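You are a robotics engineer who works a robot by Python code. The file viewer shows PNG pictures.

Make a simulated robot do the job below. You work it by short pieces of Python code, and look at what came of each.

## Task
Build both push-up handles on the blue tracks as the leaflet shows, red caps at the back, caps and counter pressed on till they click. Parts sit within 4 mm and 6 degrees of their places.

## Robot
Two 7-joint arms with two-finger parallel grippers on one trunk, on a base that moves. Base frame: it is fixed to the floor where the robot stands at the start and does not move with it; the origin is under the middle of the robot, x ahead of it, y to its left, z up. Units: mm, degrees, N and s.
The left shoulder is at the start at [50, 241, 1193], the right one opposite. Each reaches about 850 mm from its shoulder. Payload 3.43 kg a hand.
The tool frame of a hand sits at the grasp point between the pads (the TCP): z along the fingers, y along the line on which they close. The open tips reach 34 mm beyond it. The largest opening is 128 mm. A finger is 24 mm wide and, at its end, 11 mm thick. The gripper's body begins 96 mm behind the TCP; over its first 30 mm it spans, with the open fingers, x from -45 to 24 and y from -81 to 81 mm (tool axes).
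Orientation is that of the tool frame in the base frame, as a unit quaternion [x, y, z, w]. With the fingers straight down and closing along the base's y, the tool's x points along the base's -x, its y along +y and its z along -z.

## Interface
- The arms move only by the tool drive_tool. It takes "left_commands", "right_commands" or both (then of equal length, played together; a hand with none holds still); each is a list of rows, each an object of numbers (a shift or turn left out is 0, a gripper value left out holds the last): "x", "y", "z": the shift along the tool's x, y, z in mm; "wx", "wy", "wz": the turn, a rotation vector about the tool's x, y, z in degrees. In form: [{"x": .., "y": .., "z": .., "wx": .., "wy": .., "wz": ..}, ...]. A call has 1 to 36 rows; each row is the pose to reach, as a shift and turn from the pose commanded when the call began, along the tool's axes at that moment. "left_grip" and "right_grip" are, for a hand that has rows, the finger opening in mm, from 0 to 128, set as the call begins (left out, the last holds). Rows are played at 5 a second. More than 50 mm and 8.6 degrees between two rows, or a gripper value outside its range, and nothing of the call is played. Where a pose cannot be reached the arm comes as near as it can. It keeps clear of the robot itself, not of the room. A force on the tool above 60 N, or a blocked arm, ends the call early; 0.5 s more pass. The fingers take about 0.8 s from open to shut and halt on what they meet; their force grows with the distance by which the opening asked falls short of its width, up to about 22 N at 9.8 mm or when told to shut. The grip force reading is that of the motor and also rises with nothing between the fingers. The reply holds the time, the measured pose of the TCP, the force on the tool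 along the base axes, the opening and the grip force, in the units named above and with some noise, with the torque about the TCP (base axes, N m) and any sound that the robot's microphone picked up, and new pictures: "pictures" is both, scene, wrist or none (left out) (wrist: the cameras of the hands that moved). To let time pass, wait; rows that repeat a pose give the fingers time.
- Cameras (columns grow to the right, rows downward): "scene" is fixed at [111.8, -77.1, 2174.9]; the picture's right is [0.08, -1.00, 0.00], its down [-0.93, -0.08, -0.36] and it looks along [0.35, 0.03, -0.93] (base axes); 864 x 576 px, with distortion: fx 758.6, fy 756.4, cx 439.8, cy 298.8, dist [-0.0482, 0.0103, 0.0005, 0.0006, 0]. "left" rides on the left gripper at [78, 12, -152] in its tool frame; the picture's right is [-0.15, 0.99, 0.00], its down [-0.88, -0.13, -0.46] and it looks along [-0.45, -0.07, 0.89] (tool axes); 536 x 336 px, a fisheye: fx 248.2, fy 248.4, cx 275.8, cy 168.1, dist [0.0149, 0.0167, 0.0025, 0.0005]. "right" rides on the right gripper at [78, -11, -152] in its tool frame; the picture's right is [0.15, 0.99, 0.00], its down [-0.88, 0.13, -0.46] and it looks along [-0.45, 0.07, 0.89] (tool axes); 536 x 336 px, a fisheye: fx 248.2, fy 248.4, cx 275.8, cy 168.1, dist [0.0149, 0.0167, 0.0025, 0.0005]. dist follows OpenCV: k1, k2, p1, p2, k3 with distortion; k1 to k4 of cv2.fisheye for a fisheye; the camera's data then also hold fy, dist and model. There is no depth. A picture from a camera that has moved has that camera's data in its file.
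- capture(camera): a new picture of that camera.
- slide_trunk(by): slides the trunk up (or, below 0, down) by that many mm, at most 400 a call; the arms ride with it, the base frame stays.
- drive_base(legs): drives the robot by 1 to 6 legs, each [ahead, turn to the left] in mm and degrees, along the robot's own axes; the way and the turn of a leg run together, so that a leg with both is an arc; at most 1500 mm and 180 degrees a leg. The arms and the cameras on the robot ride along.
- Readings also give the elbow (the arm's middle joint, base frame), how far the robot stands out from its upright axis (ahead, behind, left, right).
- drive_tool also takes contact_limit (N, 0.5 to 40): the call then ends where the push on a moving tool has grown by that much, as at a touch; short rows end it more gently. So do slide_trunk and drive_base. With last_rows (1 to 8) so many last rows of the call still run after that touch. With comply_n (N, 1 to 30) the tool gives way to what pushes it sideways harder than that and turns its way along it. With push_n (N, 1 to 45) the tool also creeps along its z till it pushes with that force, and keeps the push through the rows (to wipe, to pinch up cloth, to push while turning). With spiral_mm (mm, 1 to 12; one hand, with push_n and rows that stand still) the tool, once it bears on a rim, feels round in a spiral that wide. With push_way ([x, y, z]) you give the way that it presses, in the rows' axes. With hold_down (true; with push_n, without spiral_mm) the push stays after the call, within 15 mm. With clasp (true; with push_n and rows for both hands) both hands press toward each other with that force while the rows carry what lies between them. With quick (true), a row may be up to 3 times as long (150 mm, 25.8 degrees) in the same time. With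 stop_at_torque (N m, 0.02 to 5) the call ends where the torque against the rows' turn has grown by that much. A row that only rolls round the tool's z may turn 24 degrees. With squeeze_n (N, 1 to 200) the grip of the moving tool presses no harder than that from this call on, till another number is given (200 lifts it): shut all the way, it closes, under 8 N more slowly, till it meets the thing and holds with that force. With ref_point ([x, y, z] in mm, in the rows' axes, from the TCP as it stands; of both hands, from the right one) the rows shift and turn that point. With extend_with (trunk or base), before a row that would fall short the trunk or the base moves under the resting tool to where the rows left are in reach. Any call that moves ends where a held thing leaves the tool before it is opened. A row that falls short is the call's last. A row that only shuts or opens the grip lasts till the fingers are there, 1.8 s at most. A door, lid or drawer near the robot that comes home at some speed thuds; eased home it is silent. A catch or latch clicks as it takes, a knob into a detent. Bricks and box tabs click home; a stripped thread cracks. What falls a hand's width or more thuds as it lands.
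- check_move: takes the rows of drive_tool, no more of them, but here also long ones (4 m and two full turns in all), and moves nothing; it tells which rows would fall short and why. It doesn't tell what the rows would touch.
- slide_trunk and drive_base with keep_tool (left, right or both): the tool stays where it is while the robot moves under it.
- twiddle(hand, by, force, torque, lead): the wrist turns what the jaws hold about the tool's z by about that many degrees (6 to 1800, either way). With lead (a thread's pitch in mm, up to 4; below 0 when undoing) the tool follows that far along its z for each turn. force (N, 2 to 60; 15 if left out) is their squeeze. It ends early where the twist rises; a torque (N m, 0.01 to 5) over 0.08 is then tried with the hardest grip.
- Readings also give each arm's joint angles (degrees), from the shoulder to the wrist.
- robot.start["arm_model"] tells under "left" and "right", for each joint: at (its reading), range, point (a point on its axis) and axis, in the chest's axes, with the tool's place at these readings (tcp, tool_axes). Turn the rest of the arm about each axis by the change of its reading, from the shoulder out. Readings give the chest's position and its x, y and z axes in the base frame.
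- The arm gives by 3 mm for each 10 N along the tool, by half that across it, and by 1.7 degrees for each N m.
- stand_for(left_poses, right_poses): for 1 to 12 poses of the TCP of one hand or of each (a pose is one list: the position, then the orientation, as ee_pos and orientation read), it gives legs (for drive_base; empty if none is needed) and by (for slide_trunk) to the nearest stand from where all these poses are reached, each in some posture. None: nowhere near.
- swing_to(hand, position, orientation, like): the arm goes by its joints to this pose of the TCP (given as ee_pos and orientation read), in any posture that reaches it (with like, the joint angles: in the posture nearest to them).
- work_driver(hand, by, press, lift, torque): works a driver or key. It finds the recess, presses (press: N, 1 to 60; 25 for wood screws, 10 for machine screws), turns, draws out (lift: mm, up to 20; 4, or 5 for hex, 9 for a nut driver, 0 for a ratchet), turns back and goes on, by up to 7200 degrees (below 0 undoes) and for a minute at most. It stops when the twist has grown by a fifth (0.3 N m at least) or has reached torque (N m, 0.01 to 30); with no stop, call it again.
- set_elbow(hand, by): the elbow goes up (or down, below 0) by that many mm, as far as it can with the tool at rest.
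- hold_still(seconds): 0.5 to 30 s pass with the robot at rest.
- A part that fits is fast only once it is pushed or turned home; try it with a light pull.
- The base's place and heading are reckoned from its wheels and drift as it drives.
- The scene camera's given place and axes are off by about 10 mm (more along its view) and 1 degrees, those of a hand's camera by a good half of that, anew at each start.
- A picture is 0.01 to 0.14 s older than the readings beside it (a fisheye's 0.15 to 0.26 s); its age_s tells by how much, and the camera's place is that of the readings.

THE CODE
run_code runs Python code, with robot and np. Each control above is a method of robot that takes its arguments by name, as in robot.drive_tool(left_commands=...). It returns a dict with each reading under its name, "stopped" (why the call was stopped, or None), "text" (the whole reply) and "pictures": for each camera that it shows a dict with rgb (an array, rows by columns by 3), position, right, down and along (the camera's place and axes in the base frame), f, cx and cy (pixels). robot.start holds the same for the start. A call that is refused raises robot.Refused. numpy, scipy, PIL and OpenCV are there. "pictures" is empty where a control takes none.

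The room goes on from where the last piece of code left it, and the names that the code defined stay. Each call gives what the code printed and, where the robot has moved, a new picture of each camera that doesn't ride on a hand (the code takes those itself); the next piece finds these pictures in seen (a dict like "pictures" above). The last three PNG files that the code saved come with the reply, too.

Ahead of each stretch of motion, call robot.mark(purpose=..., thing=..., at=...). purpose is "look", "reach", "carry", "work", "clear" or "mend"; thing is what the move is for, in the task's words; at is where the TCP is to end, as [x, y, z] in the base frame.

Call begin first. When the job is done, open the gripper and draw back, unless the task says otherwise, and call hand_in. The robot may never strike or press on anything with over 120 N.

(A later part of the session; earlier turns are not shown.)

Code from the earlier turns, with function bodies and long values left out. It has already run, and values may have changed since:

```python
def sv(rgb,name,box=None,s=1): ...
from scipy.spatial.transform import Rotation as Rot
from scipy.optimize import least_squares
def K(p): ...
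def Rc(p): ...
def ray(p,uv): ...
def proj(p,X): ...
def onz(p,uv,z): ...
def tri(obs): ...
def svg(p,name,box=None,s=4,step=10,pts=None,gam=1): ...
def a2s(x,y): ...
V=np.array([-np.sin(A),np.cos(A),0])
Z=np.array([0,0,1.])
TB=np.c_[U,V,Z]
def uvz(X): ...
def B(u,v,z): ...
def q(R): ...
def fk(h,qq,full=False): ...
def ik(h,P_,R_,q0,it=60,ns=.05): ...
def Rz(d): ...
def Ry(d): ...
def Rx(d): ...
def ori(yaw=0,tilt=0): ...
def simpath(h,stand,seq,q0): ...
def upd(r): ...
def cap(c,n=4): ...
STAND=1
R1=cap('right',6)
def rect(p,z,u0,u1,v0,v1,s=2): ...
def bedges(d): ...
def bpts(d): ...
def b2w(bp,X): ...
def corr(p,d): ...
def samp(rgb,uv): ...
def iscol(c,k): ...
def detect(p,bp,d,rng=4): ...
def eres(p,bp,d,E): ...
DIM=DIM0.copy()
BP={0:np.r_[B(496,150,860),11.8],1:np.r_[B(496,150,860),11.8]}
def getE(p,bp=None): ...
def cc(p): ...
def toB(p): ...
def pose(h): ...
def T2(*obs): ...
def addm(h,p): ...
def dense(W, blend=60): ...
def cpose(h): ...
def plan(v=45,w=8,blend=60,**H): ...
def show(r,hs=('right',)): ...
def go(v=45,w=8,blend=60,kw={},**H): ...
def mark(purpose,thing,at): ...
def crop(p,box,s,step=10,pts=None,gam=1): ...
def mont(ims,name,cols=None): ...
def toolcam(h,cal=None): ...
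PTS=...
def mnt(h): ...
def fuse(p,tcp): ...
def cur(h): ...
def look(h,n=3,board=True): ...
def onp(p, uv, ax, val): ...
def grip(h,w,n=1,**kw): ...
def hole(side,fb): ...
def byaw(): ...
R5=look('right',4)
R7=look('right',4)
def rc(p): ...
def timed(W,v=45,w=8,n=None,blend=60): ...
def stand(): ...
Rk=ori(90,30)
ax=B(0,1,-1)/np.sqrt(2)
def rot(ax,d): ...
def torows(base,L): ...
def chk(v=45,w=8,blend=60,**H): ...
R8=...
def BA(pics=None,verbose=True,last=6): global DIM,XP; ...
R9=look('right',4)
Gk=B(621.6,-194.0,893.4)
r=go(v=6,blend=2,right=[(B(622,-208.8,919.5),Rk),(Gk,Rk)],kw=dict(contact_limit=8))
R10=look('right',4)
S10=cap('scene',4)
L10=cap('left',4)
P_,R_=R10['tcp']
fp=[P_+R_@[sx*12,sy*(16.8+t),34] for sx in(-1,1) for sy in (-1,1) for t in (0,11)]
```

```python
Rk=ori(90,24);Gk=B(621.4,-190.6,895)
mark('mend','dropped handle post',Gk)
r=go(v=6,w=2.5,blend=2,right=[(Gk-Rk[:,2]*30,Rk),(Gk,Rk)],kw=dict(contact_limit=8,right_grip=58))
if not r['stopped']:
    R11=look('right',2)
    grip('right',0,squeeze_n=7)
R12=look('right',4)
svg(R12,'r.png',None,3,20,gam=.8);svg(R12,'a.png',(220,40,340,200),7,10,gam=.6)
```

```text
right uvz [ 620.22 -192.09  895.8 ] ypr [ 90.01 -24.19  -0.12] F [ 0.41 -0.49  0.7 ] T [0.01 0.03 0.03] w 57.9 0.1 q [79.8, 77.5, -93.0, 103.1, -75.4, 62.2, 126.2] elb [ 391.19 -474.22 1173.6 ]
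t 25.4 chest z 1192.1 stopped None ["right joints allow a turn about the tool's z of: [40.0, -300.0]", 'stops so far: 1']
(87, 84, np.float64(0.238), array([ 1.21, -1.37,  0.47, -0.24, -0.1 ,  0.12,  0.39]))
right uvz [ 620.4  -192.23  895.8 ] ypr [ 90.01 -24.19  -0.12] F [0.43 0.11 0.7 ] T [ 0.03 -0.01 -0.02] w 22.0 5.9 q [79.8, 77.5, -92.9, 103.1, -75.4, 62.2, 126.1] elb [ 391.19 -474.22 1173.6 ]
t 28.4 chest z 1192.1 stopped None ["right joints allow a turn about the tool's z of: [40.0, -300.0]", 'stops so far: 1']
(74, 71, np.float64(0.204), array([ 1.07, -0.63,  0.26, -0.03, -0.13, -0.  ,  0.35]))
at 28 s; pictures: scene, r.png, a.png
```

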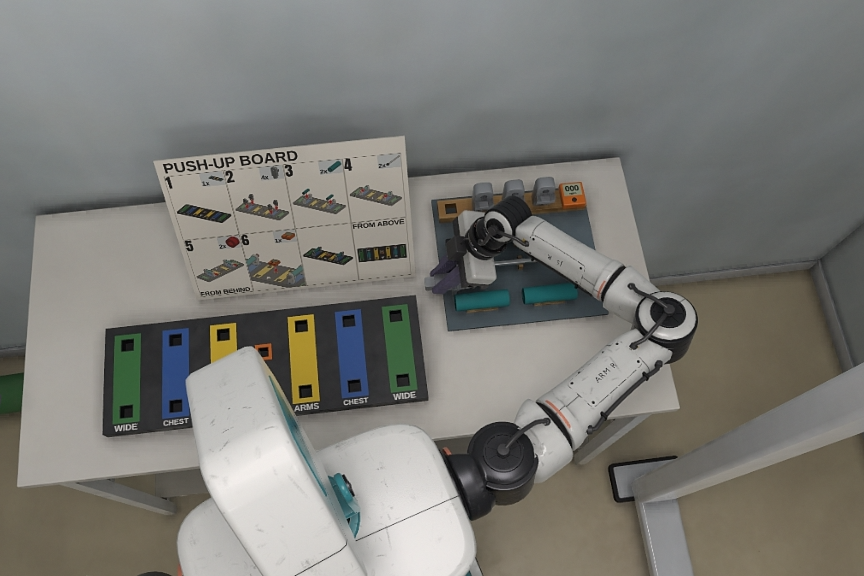

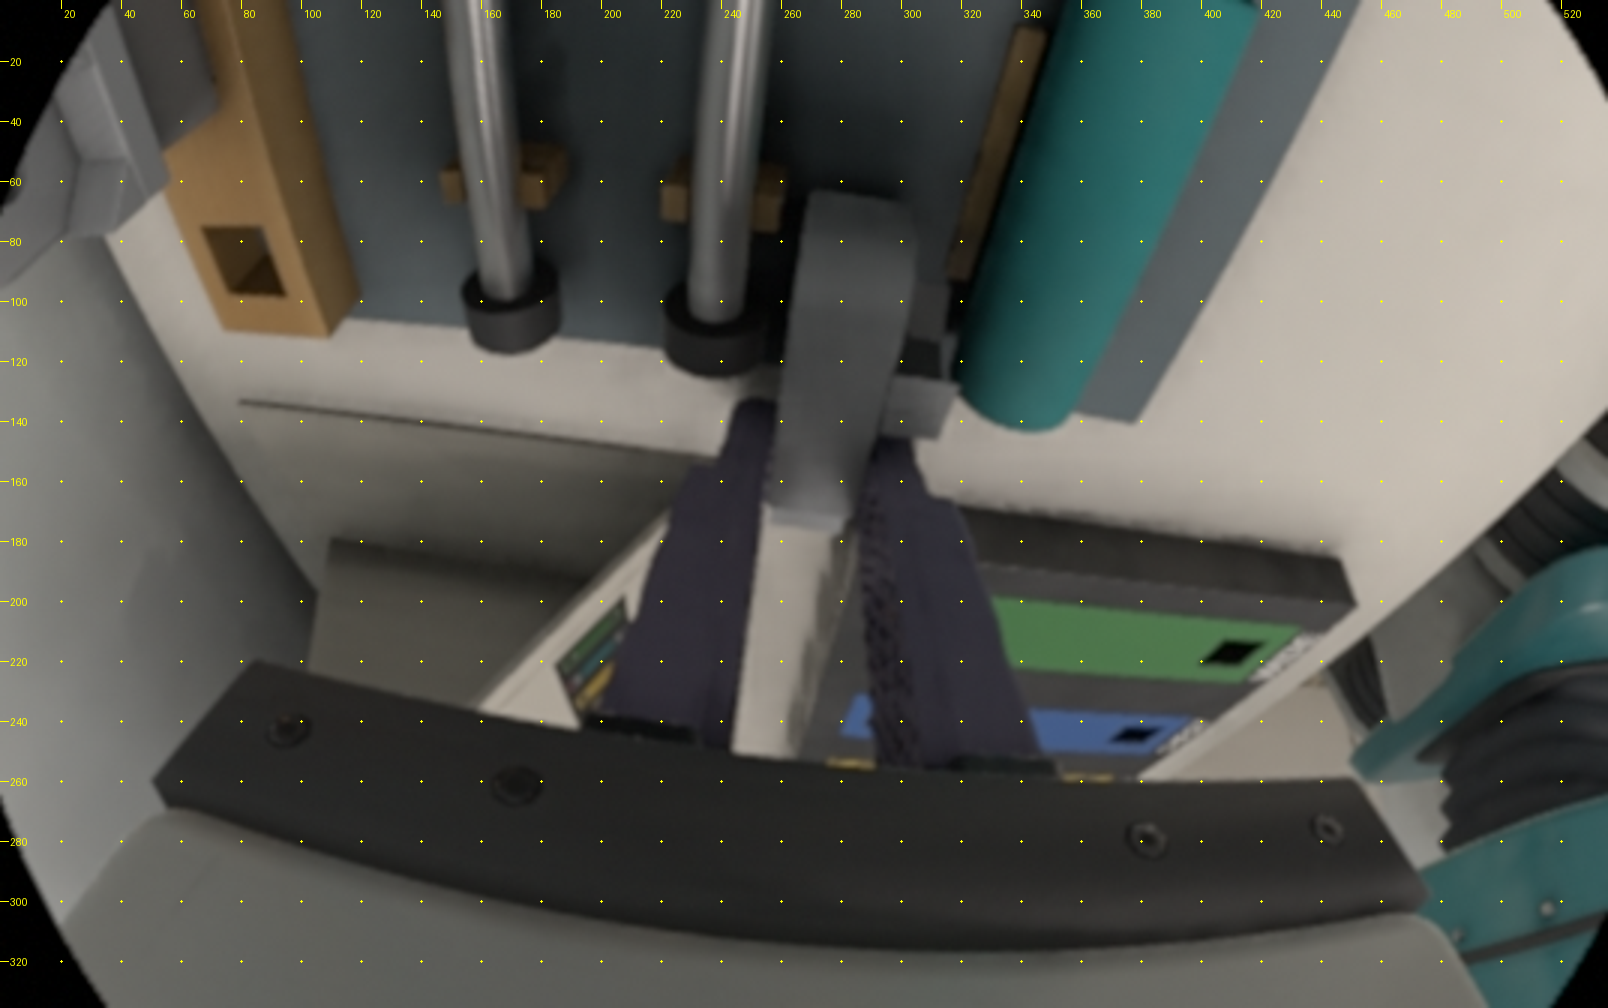

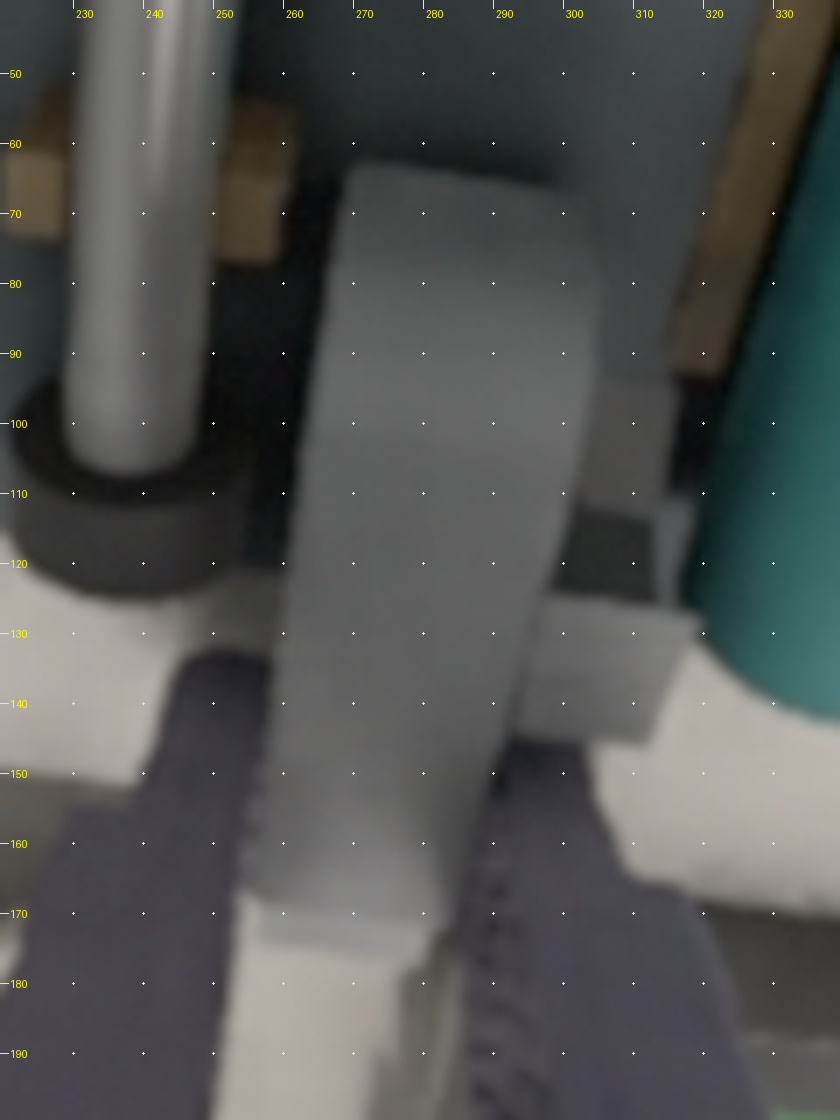

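```python
for p,a,b,c in [(R12,(178,63.3),(150.3,62),(224.3,67)),(R10,(190.2,67),(165.8,65.2),(231.5,70.7))]:
    PTS['cr3'].append((p,a));PTS['cr4'].append((p,b));PTS['cr5'].append((p,c))
R11['sig']=2
BA()
print('shoulder',onp(R7,[(317,105.3),(313.5,123)],2,882),onp(R12,[(255,167.5),(283,171)],2,882))
print('peg',onp(R7,[(331.5,108),(328,122)],2,873.5),onp(R12,[(256,173.3),(280,176.3)],2,873.5))
print('peg',T2((R7,(331.5,108)),(R12,(280,176.3))),T2((R7,(328,122)),(R12,(256,173.3))))
def tcpof(p):
    c=corr(p,p.get('e',np.zeros(7)));t,R=mnt(p['cam']);Rt=Rc(c)@R.T;return c['position']-Rt@t,Rt
Pg,Rgg=tcpof(R12);print(uvz(Pg))
ex=-Rgg[:,1];ez=np.cross(ex,Z);ez/=np.linalg.norm(ez);Rpost=np.c_[ex,np.cross(ez,ex),ez];print(TB.T@Rpost)
tpost=Rgg.T@(B(620.5,-175.6,864)-Pg);tpost[1]=0;Rpt=Rgg.T@Rpost;print(tpost)
def toolfor(Pobj,Robj,t,Rrel): R=Robj@Rrel.T;return Pobj-R@t,R
hov=toolfor(hole(1,-1)+Z*28,Rz(BP[STAND][3]+180),tpost,Rpt);print(uvz(hov[0]))
W=[(B(618,-192,945),Rk,20),(B(510,20,965),rot(ax,-90)@Rk),(hov[0]+Z*22-V*8,hov[1],20),hov]
ok=chk(right=W)
```

```text
cost 238.7 fing [ 0.4   0.18  0.97 -0.53]
left [-2.02  7.5   1.5   0.36  0.68  0.02] [0.25 0.64 0.72 0.06 0.04 0.05]
right [ 1.48 -0.67  4.92 -0.17  0.58 -0.2 ] [0.26 0.6  0.69 0.04 0.05 0.05]
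dim [ 72.06 160.11 248.22  23.82  82.97  62.49  11.39  20.     9.08  14.97]
bp [499.09 152.48 865.72  12.16] 0.7549372560044025 [0.33 0.28 0.05]
left 371 [-0.29  0.08  0.02 -0.02 -0.01  0.07  0.33]
right 125 [-0.27  0.23  0.3  -0.05  0.05 -0.12  0.36]
right 124 [ 0.38 -0.08 -0.12  0.01  0.1   0.03  0.34]
right 125 [ 0.03 -0.3  -0.26  0.05  0.03  0.09  0.36]
right 84 [ 0.26 -0.22  0.01 -0.11 -0.03  0.01  0.4 ]
right 71 [ 0.01 -0.08  0.26  0.02 -0.   -0.02  0.34]
shoulder [[ 611.89 -175.76  882.  ]
 [ 632.3  -175.06  882.  ]] [[ 631.36 -173.92  882.  ]
 [ 609.86 -174.3   882.  ]]
peg [[ 614.48 -157.3   873.5 ]
 [ 631.43 -157.16  873.5 ]] [[ 630.03 -155.6   873.5 ]
 [ 609.69 -155.93  873.5 ]]
peg (array([ 611.69, -159.18,  877.11]), [array([-0.4, -1.6]), array([-2. ,  0.9])]) (array([ 630.35, -157.86,  875.44]), [array([-0.1, -0.3]), array([-0.4,  0.2])])
[ 620.4  -192.13  896.26]
[[ 1. -0. -0.]
 [-0.  0. -1.]
 [ 0.  1.  0.]]
[-1.87  0.   36.2 ]
[435.8  279.94 910.25]
27 every row is in reach
at 28 s; pictures: scene
```

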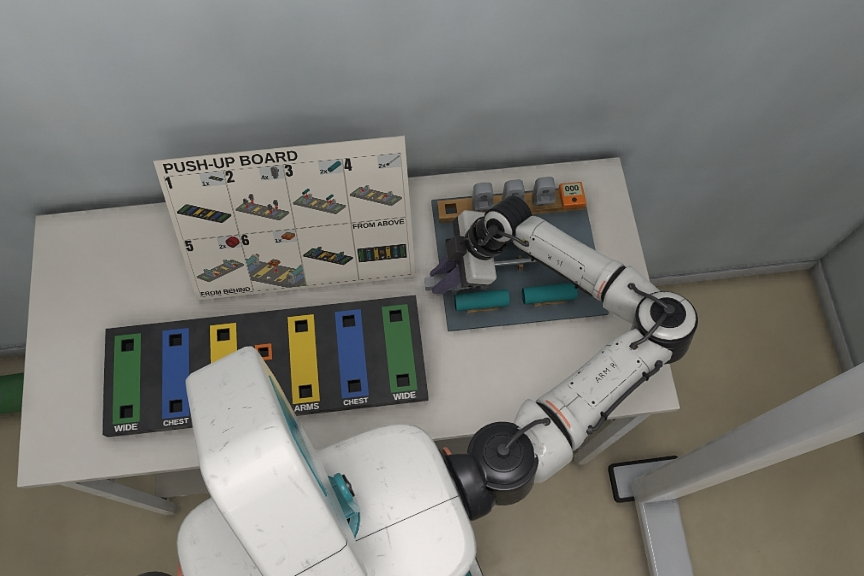

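```python
tpost=Rgg.T@(B(620.5,-175.0,864.6)-Pg);tpost[1]=0
hov=toolfor(hole(1,-1)+Z*26,Rz(BP[STAND][3]+180),tpost,Rpt)
W=[(B(618,-192,945),Rk,20),(B(510,20,960),rot(ax,-90)@Rk),(hov[0]+Z*22-V*8,hov[1],20),hov]
mark('mend','dropped handle post',hov[0])
r=go(v=35,right=W,kw=dict(right_grip=0,squeeze_n=200))
R13=look('right',4);L13=look('left',4)
def postpts(P_,R_):
    X=[(sx*11,sy*18,z) for sx in(-1,1) for sy in (-1,1) for z in (0,20,40,60)]+[(sx*9.5,sy*9.5,-18) for sx in(-1,1) for sy in (-1,1)]
    return np.array(X)@R_.T+P_
P_,R_=R13['tcp'];pp=postpts(P_+R_@tpost,R_@Rpt)
svg(R13,'r.png',None,3,20,gam=.8);svg(R13,'a.png',(220,40,340,220),6,10,gam=.6,pts=proj(cc(R13),pp));svg(L13,'l.png',(70,90,170,170),10,10,gam=.7,pts=proj(cc(L13),pp))
```

```text
right uvz [437.69 281.85 909.6 ] ypr [-89.75  65.98   0.08] F [ 0.1   0.49 -1.  ] T [ 0.02  0.02 -0.02] w 21.2 21.6 q [55.4, 20.9, -88.6, 106.2, -150.6, 25.3, 29.2] elb [ 481.8  -231.21 1022.9 ]
t 34.2 chest z 1192.9 stopped None ["right joints allow a turn about the tool's z of: [170.0, -220.0]", 'stops so far: 1']
(87, 87, np.float64(0.111), array([-2.36, -0.62, -0.33,  0.07,  0.12, -0.06,  0.43]))
(230, 228, np.float64(0.144), array([ 0.03,  0.35,  0.26, -0.01, -0.05,  0.09,  0.34]))
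at 34 s; pictures: scene, r.png, a.png, l.png
```

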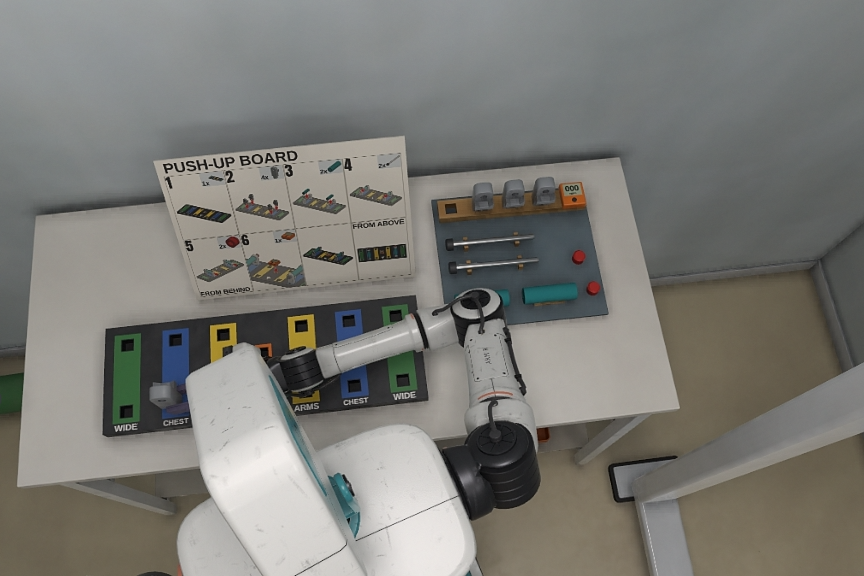

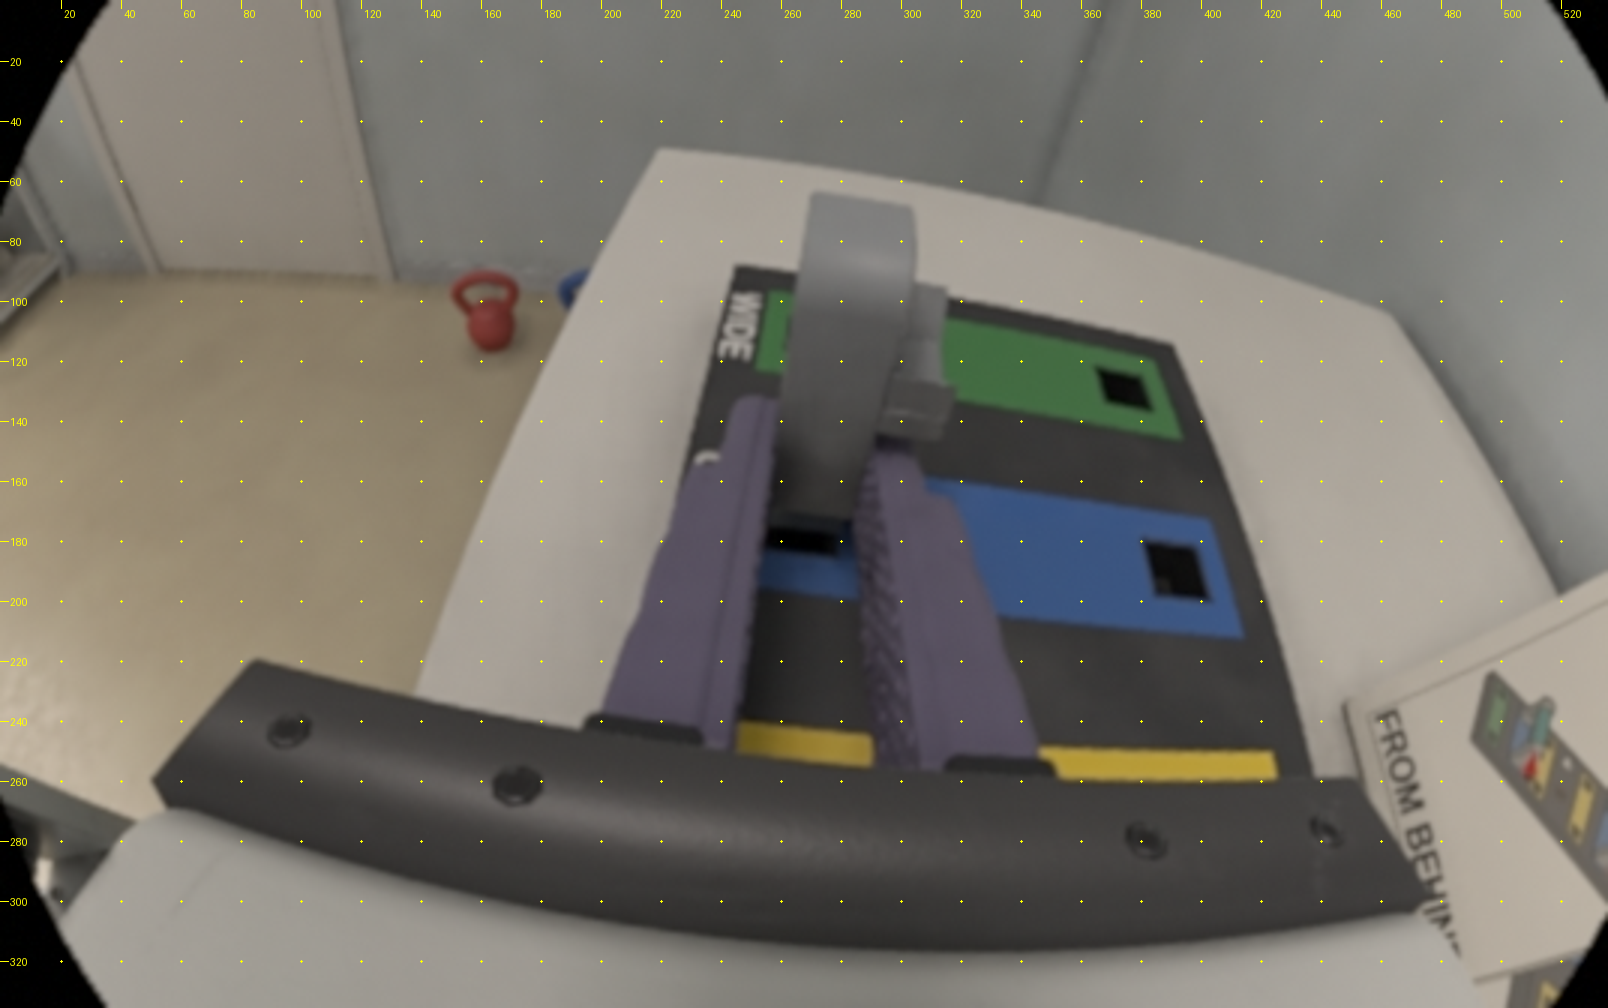

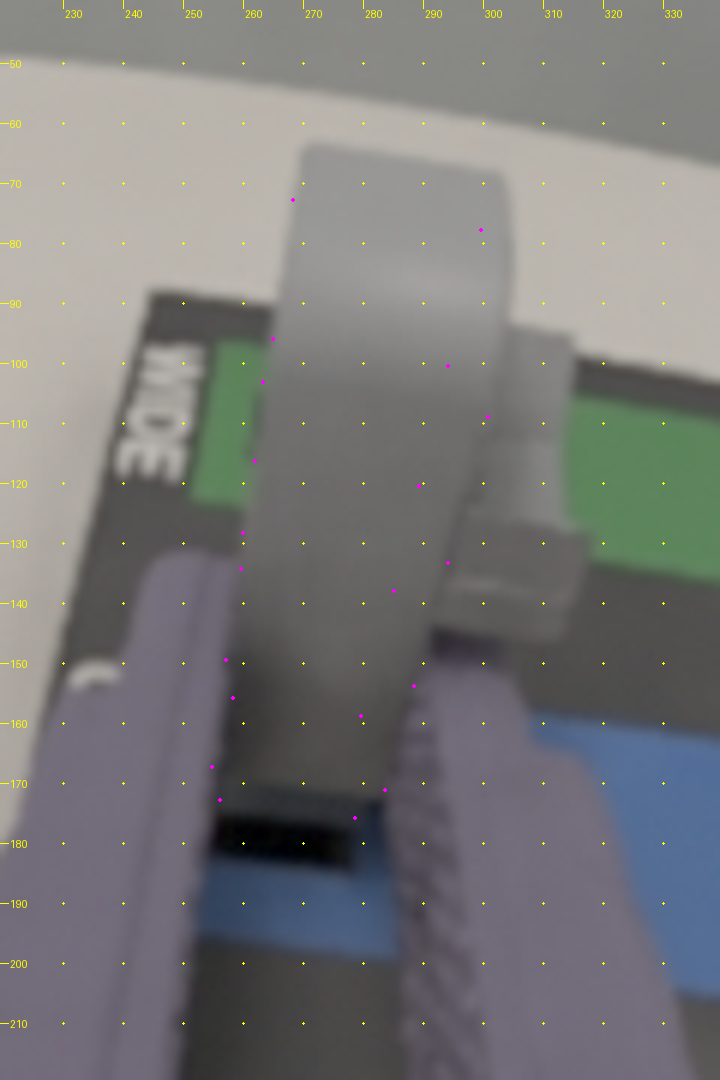

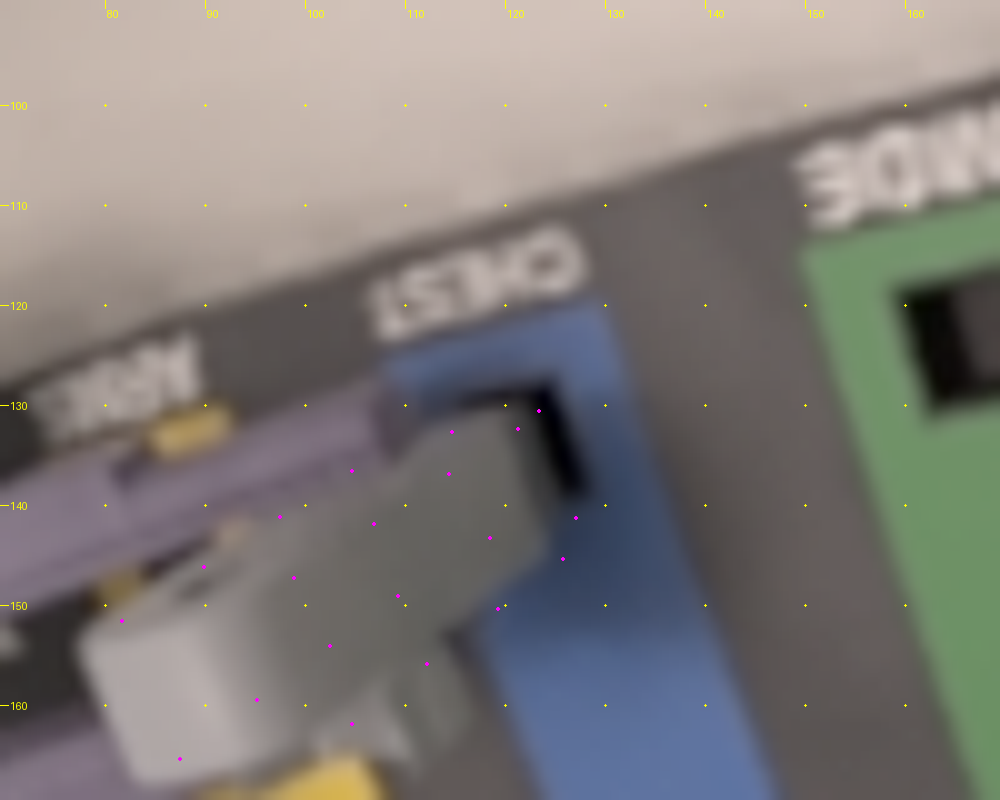

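```python
def vis(p,sp=3,sr=.2):
    pc=cc(p);bp=BP[p['stand']]
    s=least_squares(lambda x:np.r_[(eres(corr(pc,x),bp,DIM,p['E'])+x[6])/.4,x[:3]/sp,x[3:6]/sr,(x[6]-.37)/.1],np.zeros(7));x=s.x
    p['e']=x;c=corr(pc,x);tc=toolcam(p['cam']);Rt=Rc(c)@Rc(tc).T;Pt=c['position']-Rt@tc['position']
    print('vis-read',uvz(Pt-p['tcp'][0]),uvz(np.degrees(Rot.from_matrix(Rt@p['tcp'][1].T).as_rotvec())))
    return Pt,Rt
for p in [R1,R5,R8,R9,R10,R12,R13,L13]: vis(p)
P_,R_=vis(R13);print('peg err',uvz(P_+R_@(tpost+Rpt@[0,0,-18])-hole(1,-1)))
pp=postpts(P_+R_@tpost,R_@Rpt)
hc=[hole(1,-1)+Rz(BP[1][3])@[a*11.4,b*11.4,0] for a in(-1,1) for b in(-1,1)]
S13=cap('scene',3);S13['stand']=0
mont([crop(L13,(70,110,140,180),10,10,proj(rc(L13),np.r_[pp,hc]),.7),crop(S13,(140,365,210,435),10,10,proj(toB(S13),(np.r_[pp,hc]-BP[1][:3])@Rz(BP[1][3])),.7)],'l.png')
svg(R13,'a.png',(240,150,300,210),14,10,gam=.5,pts=proj(rc(R13),np.r_[pp,hc]))
```

```text
vis-read [ 0.59 -0.23  0.77] [-0.08  0.03 -0.04]
vis-read [-0.14  0.51 -0.11] [-0.15 -0.01 -0.08]
vis-read [ 0.38  0.7  -0.05] [ 0.07 -0.01  0.2 ]
vis-read [-0.64 -0.43 -0.29] [-0.01  0.16  0.06]
vis-read [ 0.04 -0.34 -0.61] [-0.05  0.2  -0.01]
vis-read [-0.05  0.45 -0.57] [ 0.01 -0.01  0.03]
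vis-read [-1.97  0.26  0.59] [ 0.08 -0.05  0.02]
vis-read [ 0.35 -0.24 -0.17] [-0.   -0.03 -0.1 ]
vis-read [-1.97  0.26  0.59] [ 0.08 -0.05  0.02]
peg err [0.75 2.   8.62]
at 34 s; pictures: l.png, a.png
```

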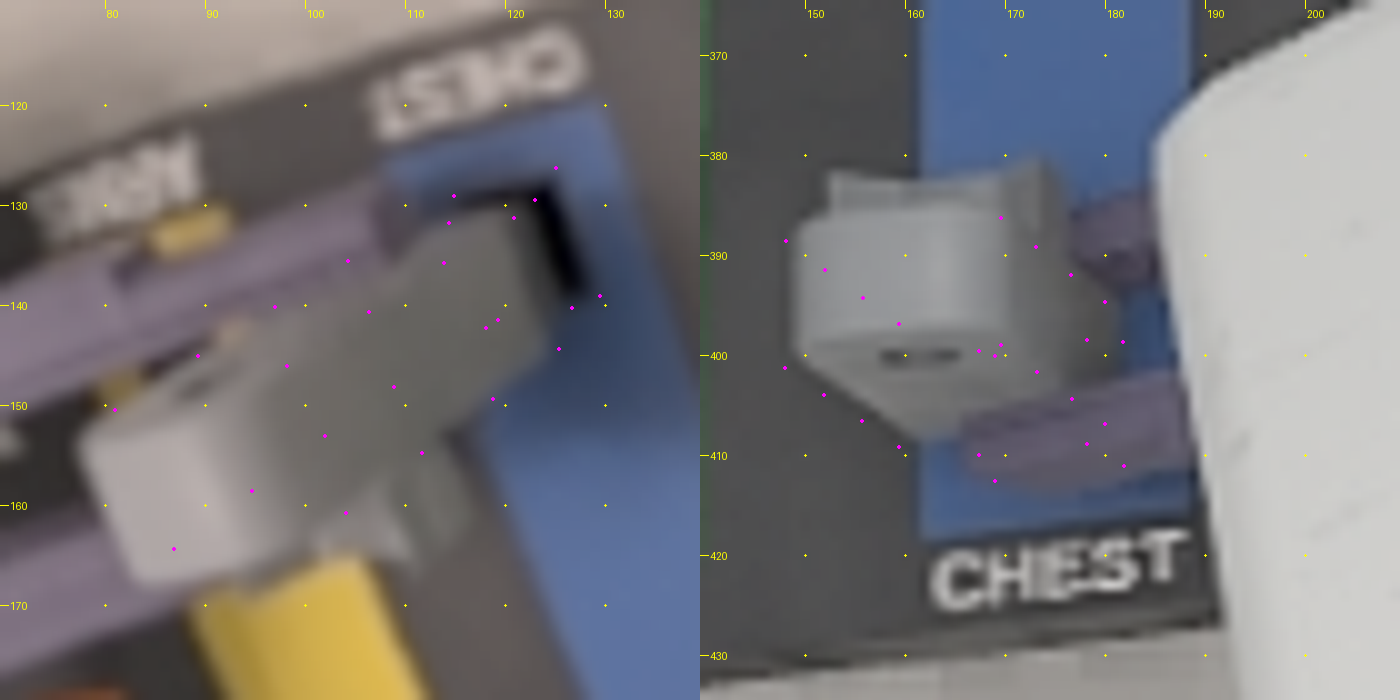

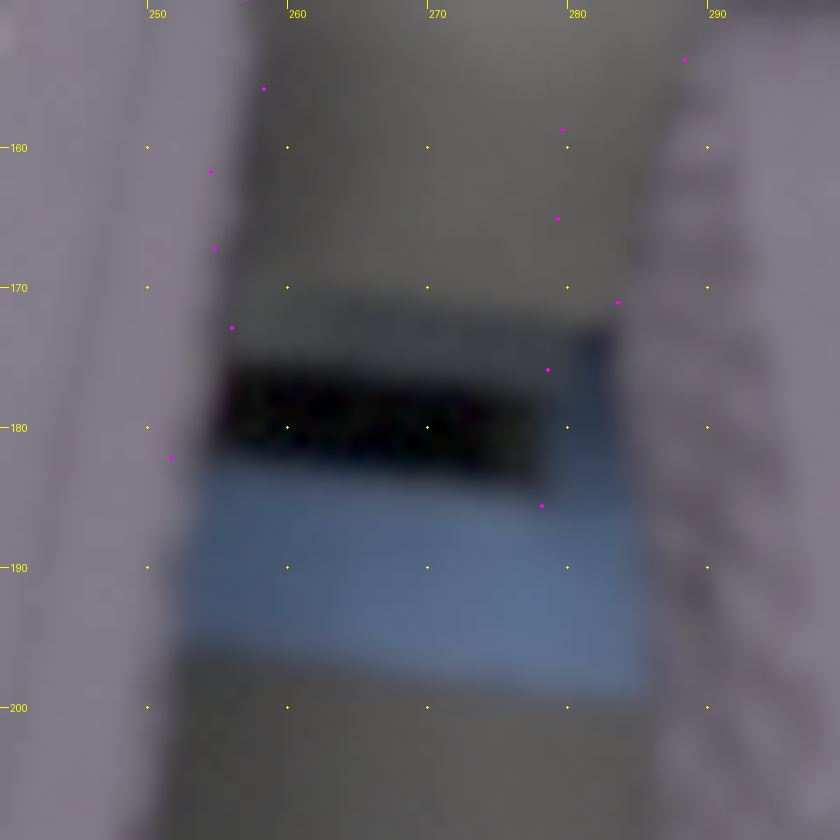

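```python
def rel(h,base,W,v=6,w=3,blend=3,**kw):
    L=timed([base]+W,v,w,None,blend)
    r=upd(robot.drive_tool(**{h+'_commands':torows(base,L)},**kw));show(r,[h]);return r
Rt=toolfor(hole(1,-1),Rz(BP[STAND][3]+180),tpost,Rpt)[1]
t=P_+B(-.7,-1.0,-17)
mark('carry','handle post',t)
r=rel('right',(P_,R_),[(P_+B(-.7,-1,-4),Rt),(t,Rt)],v=4,contact_limit=6)
R14=look('right',3);L14=look('left',3);P_,R_=vis(R14);vis(L14);print('peg err',uvz(P_+R_@(tpost+Rpt@[0,0,-18])-hole(1,-1)))
mont([crop(R14,(220,50,340,210),5,10,None,.6),crop(L14,(70,100,150,180),10,10,None,.7)],'a.png')
```

```text
right uvz [436.04 282.3  900.4 ] ypr [-89.57  66.2    0.02] F [-0.55  1.75  1.9 ] T [0.06 0.02 0.  ] w 21.2 21.6 q [53.0, 20.7, -87.6, 105.1, -149.8, 24.6, 25.9] elb [ 477.78 -231.39 1013.8 ]
t 35.9 chest z 1193.4 stopped stopped in row 6 (right hand): the force on the tool changed by as much as was asked; the commanded pose now lies on the row's line, as far along as the tool got ["right joints allow a turn about the tool's z of: [160.0, -220.0]", 'stops so far: 1', "stopped in row 6 (right hand): the force on the tool changed by as much as was asked; the commanded pose now lies on the row's line, as far along as the tool got"]
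(94, 93, np.float64(0.144), array([-1.76,  0.9 , -1.15, -0.03,  0.09, -0.09,  0.39]))
(234, 232, np.float64(0.139), array([-0.68,  0.91, -0.23,  0.05,  0.12, -0.03,  0.33]))
vis-read [-1.29 -1.57  0.07] [-0.01 -0.07  0.02]
vis-read [ 0.49 -0.46  0.27] [ 0.09 -0.    0.07]
peg err [-0.55  0.97 -0.95]
at 36 s; pictures: scene, a.png
```

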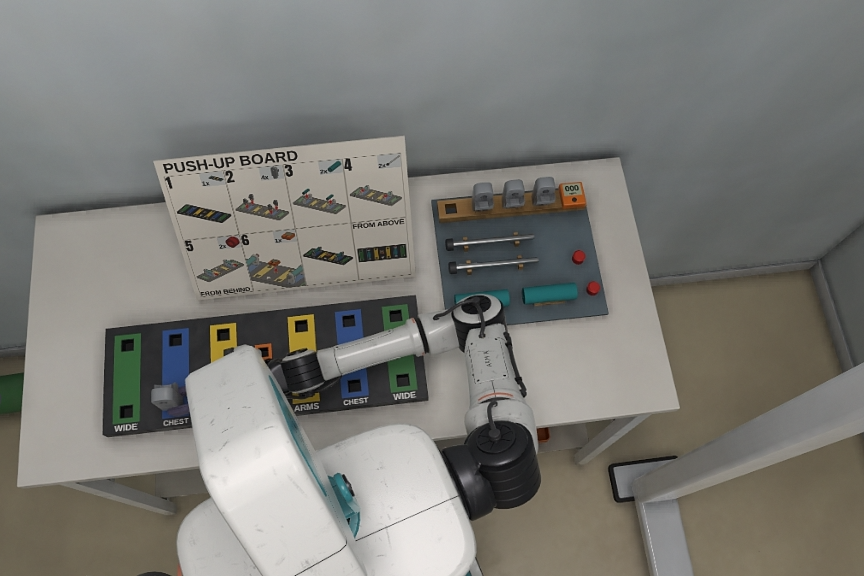

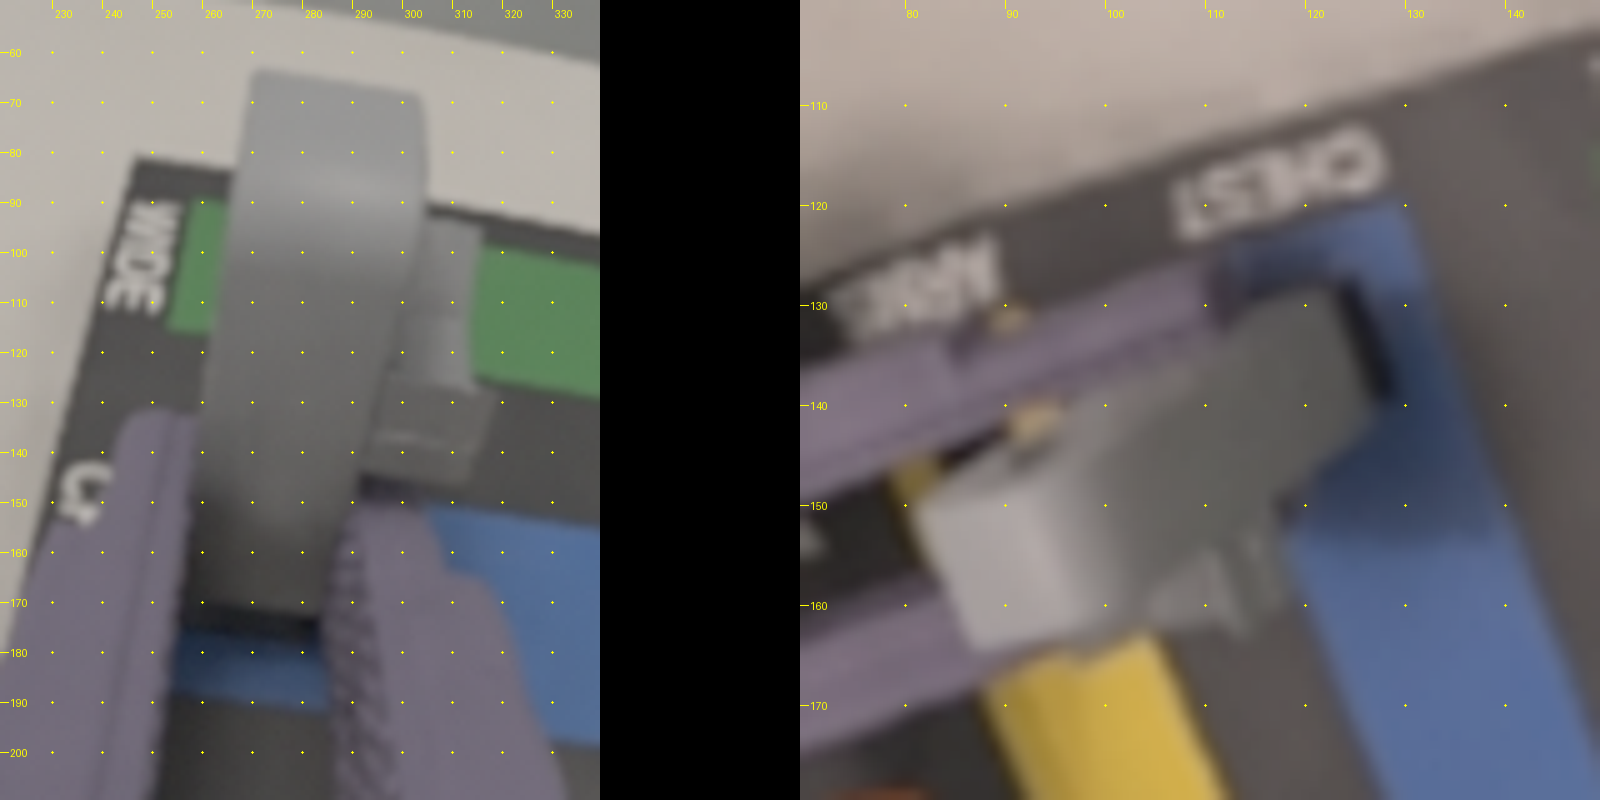

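```python
pp=postpts(P_+R_@tpost,R_@Rpt)
mont([crop(R14,(240,155,300,200),12,10,proj(rc(R14),np.r_[pp,hc]),.45),crop(R13,(240,155,300,200),12,10,proj(rc(R13),np.r_[hc]),.45),crop(R12,(240,155,300,200),12,10,None,.6),crop(L14,(100,115,140,145),18,10,proj(rc(L14),np.r_[pp,hc]),.5)],'a.png',2)
```

```text
at 36 s; pictures: a.png
```

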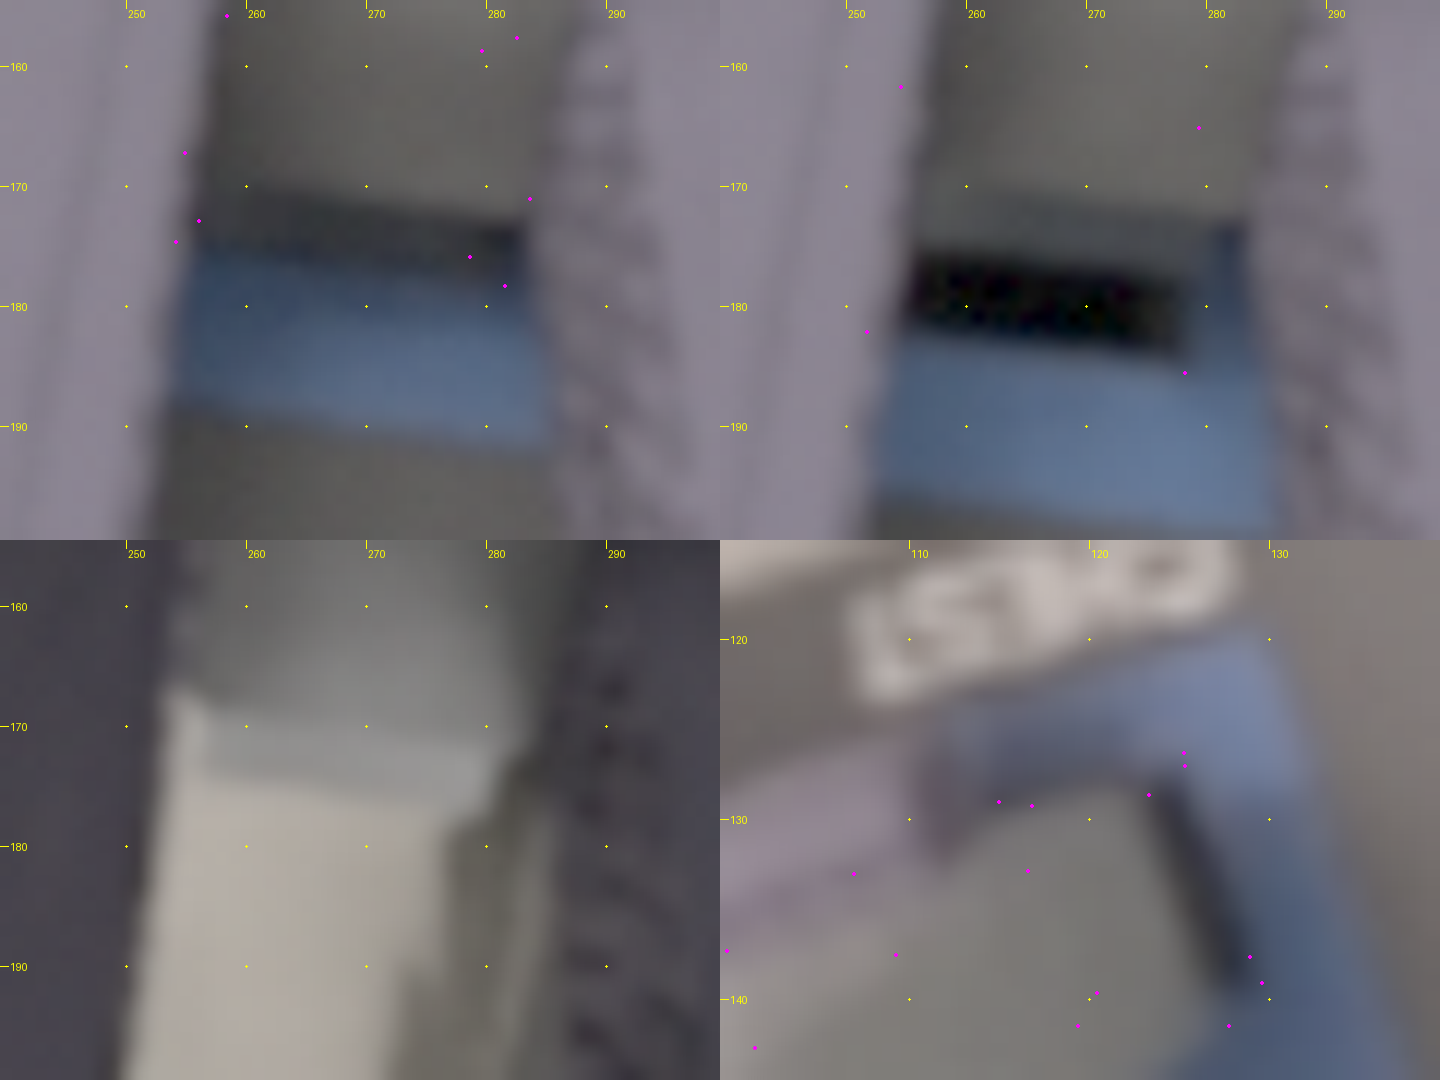

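```python
t=P_+B(.3,1.7,-7.5)
mark('carry','handle post',t)
r=rel('right',(P_,R_),[(P_+B(.3,1.7,.8),R_),(t,R_)],v=2.5,blend=.5,contact_limit=6)
R15=look('right',3);L15=look('left',3);P_,R_=vis(R15);vis(L15);print('peg err',uvz(P_+R_@(tpost+Rpt@[0,0,-18])-hole(1,-1)))
mont([crop(R15,(220,50,340,210),5,10,None,.6),crop(L15,(70,100,150,180),10,10,None,.7)],'a.png')
```

```text
right uvz [437.68 283.28 893.6 ] ypr [-89.62  65.55   0.02] F [-0.3  -0.45 -0.2 ] T [ 0.01 -0.02  0.  ] w 21.2 21.5 q [52.8, 20.4, -88.0, 104.1, -149.6, 24.3, 25.4] elb [ 478.91 -229.38 1014.3 ]
t 37.4 chest z 1193.4 stopped None ["right joints allow a turn about the tool's z of: [160.0, -220.0]", 'stops so far: 1']
(94, 94, np.float64(0.165), array([-2.6 ,  1.28, -1.08,  0.07,  0.07, -0.  ,  0.4 ]))
(233, 232, np.float64(0.129), array([-0.3 ,  0.03,  0.62, -0.03,  0.  , -0.02,  0.34]))
vis-read [-2.28 -1.73 -0.04] [ 0.07 -0.02 -0.01]
vis-read [ 0.36 -0.38 -0.58] [-0.01 -0.04  0.01]
peg err [-0.27  1.19 -8.11]
at 37 s; pictures: scene, a.png
```

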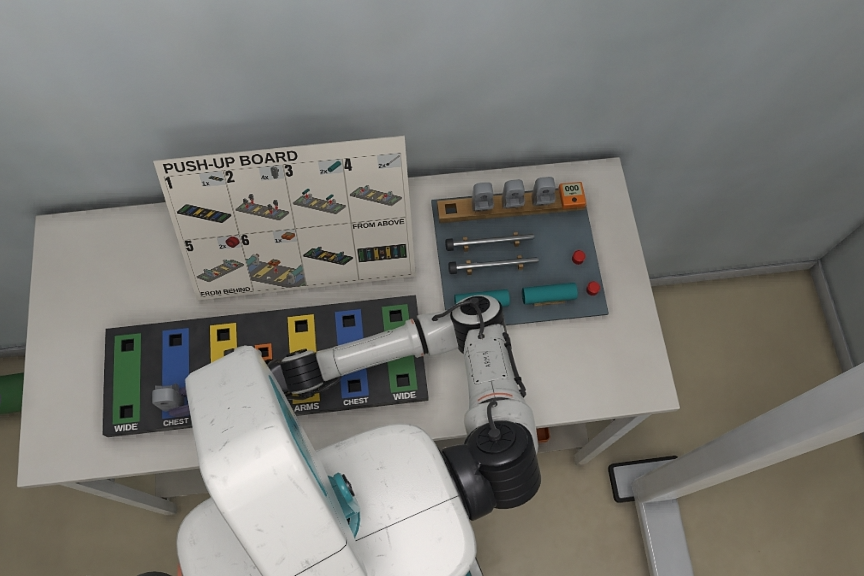

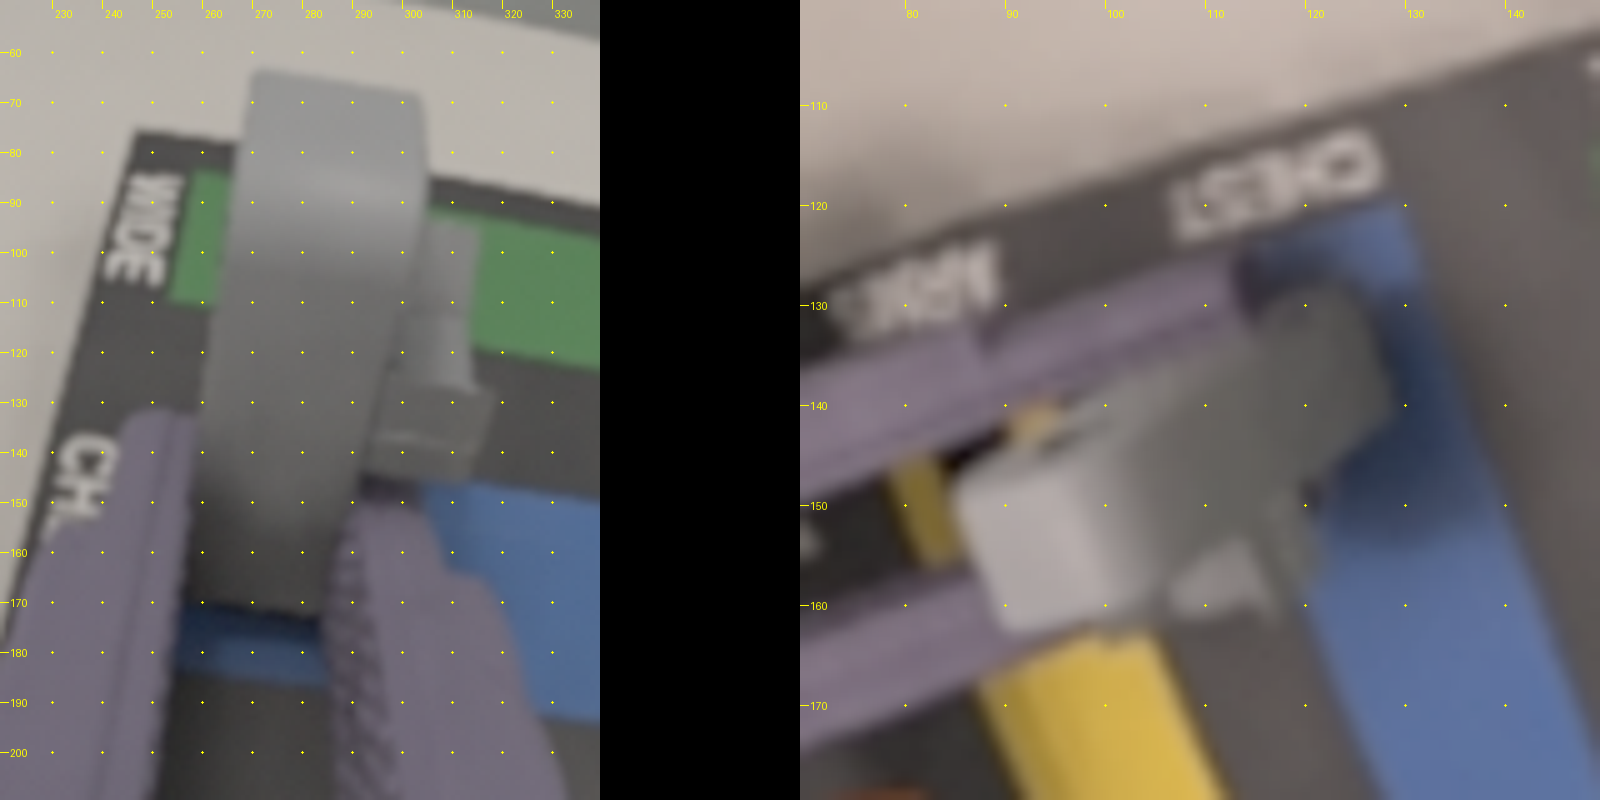

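```python
mark('clear','handle post',P_+B(0,-40,2))
grip('right',44)
R16=look('right',2)
Rg=ori(0.2,25)
def postG(v,tilt): return B(774.1-16*np.tan(np.radians(tilt)),v,936)
G2=postG(-285.0,25);pre=G2-Rg[:,2]*50
P0,R0_=cur('right')
W=[(P0+B(0,-42,3),R0_,12),(B(470,130,980),ori(-78,-50)),(B(620,-200,1020),ori(-15,10)),(pre-Rg[:,2]*20,Rg,18),(pre,Rg)]
if chk(right=W):
    mark('reach','handle post',pre)
    r=go(right=W)
    R17=look('right',3,False);L17=look('left',3);vis(L17)
    pp=postpts(hole(1,-1),Rz(BP[1][3]))
    mont([crop(R16,(220,50,340,210),5,10,None,.6),crop(L17,(70,100,150,180),10,10,proj(rc(L17),pp),.7)],'a.png')
    svg(R17,'r.png',(100,40,400,230),5,10,proj(cc(R17),np.r_[postpts(B(774.1,-285.4,866),TB),[B(763.1,-285.4,923.7)]]),.7)
```

```text
right uvz [437.48 283.32 893.2 ] ypr [-89.91  65.45  -0.28] F [-0.48 -0.82 -1.  ] T [-0.06  0.02  0.01] w 44.1 0.0 q [52.7, 20.3, -88.0, 104.0, -149.5, 24.3, 25.4] elb [ 478.91 -229.38 1014.3 ]
t 38.2 chest z 1193.4 stopped None ["right joints allow a turn about the tool's z of: [160.0, -220.0]", 'stops so far: 1']
(107, 104, np.float64(0.177), array([-2.1 ,  2.16, -0.18,  0.18,  0.03, -0.06,  0.39]))
21 every row is in reach
right uvz [ 745.31 -286.77  979.9 ] ypr [ -0.01 -24.96  -0.14] F [-0.26 -0.25 -0.8 ] T [0.   0.01 0.01] w 44.3 0.0 q [102.7, 74.7, -104.8, 98.8, -104.2, 68.4, -135.9] elb [ 404.37 -464.92 1207.5 ]
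t 42.8 chest z 1192.3 stopped None ["right joints allow a turn about the tool's z of: [310.0, -30.0]", 'stops so far: 1']
(350, 347, np.float64(0.125), array([-0.14,  0.17,  0.65, -0.02,  0.01, -0.01,  0.33]))
vis-read [ 0.36 -0.18 -0.39] [ 0.01 -0.03  0.02]
at 43 s; pictures: scene, a.png, r.png
```

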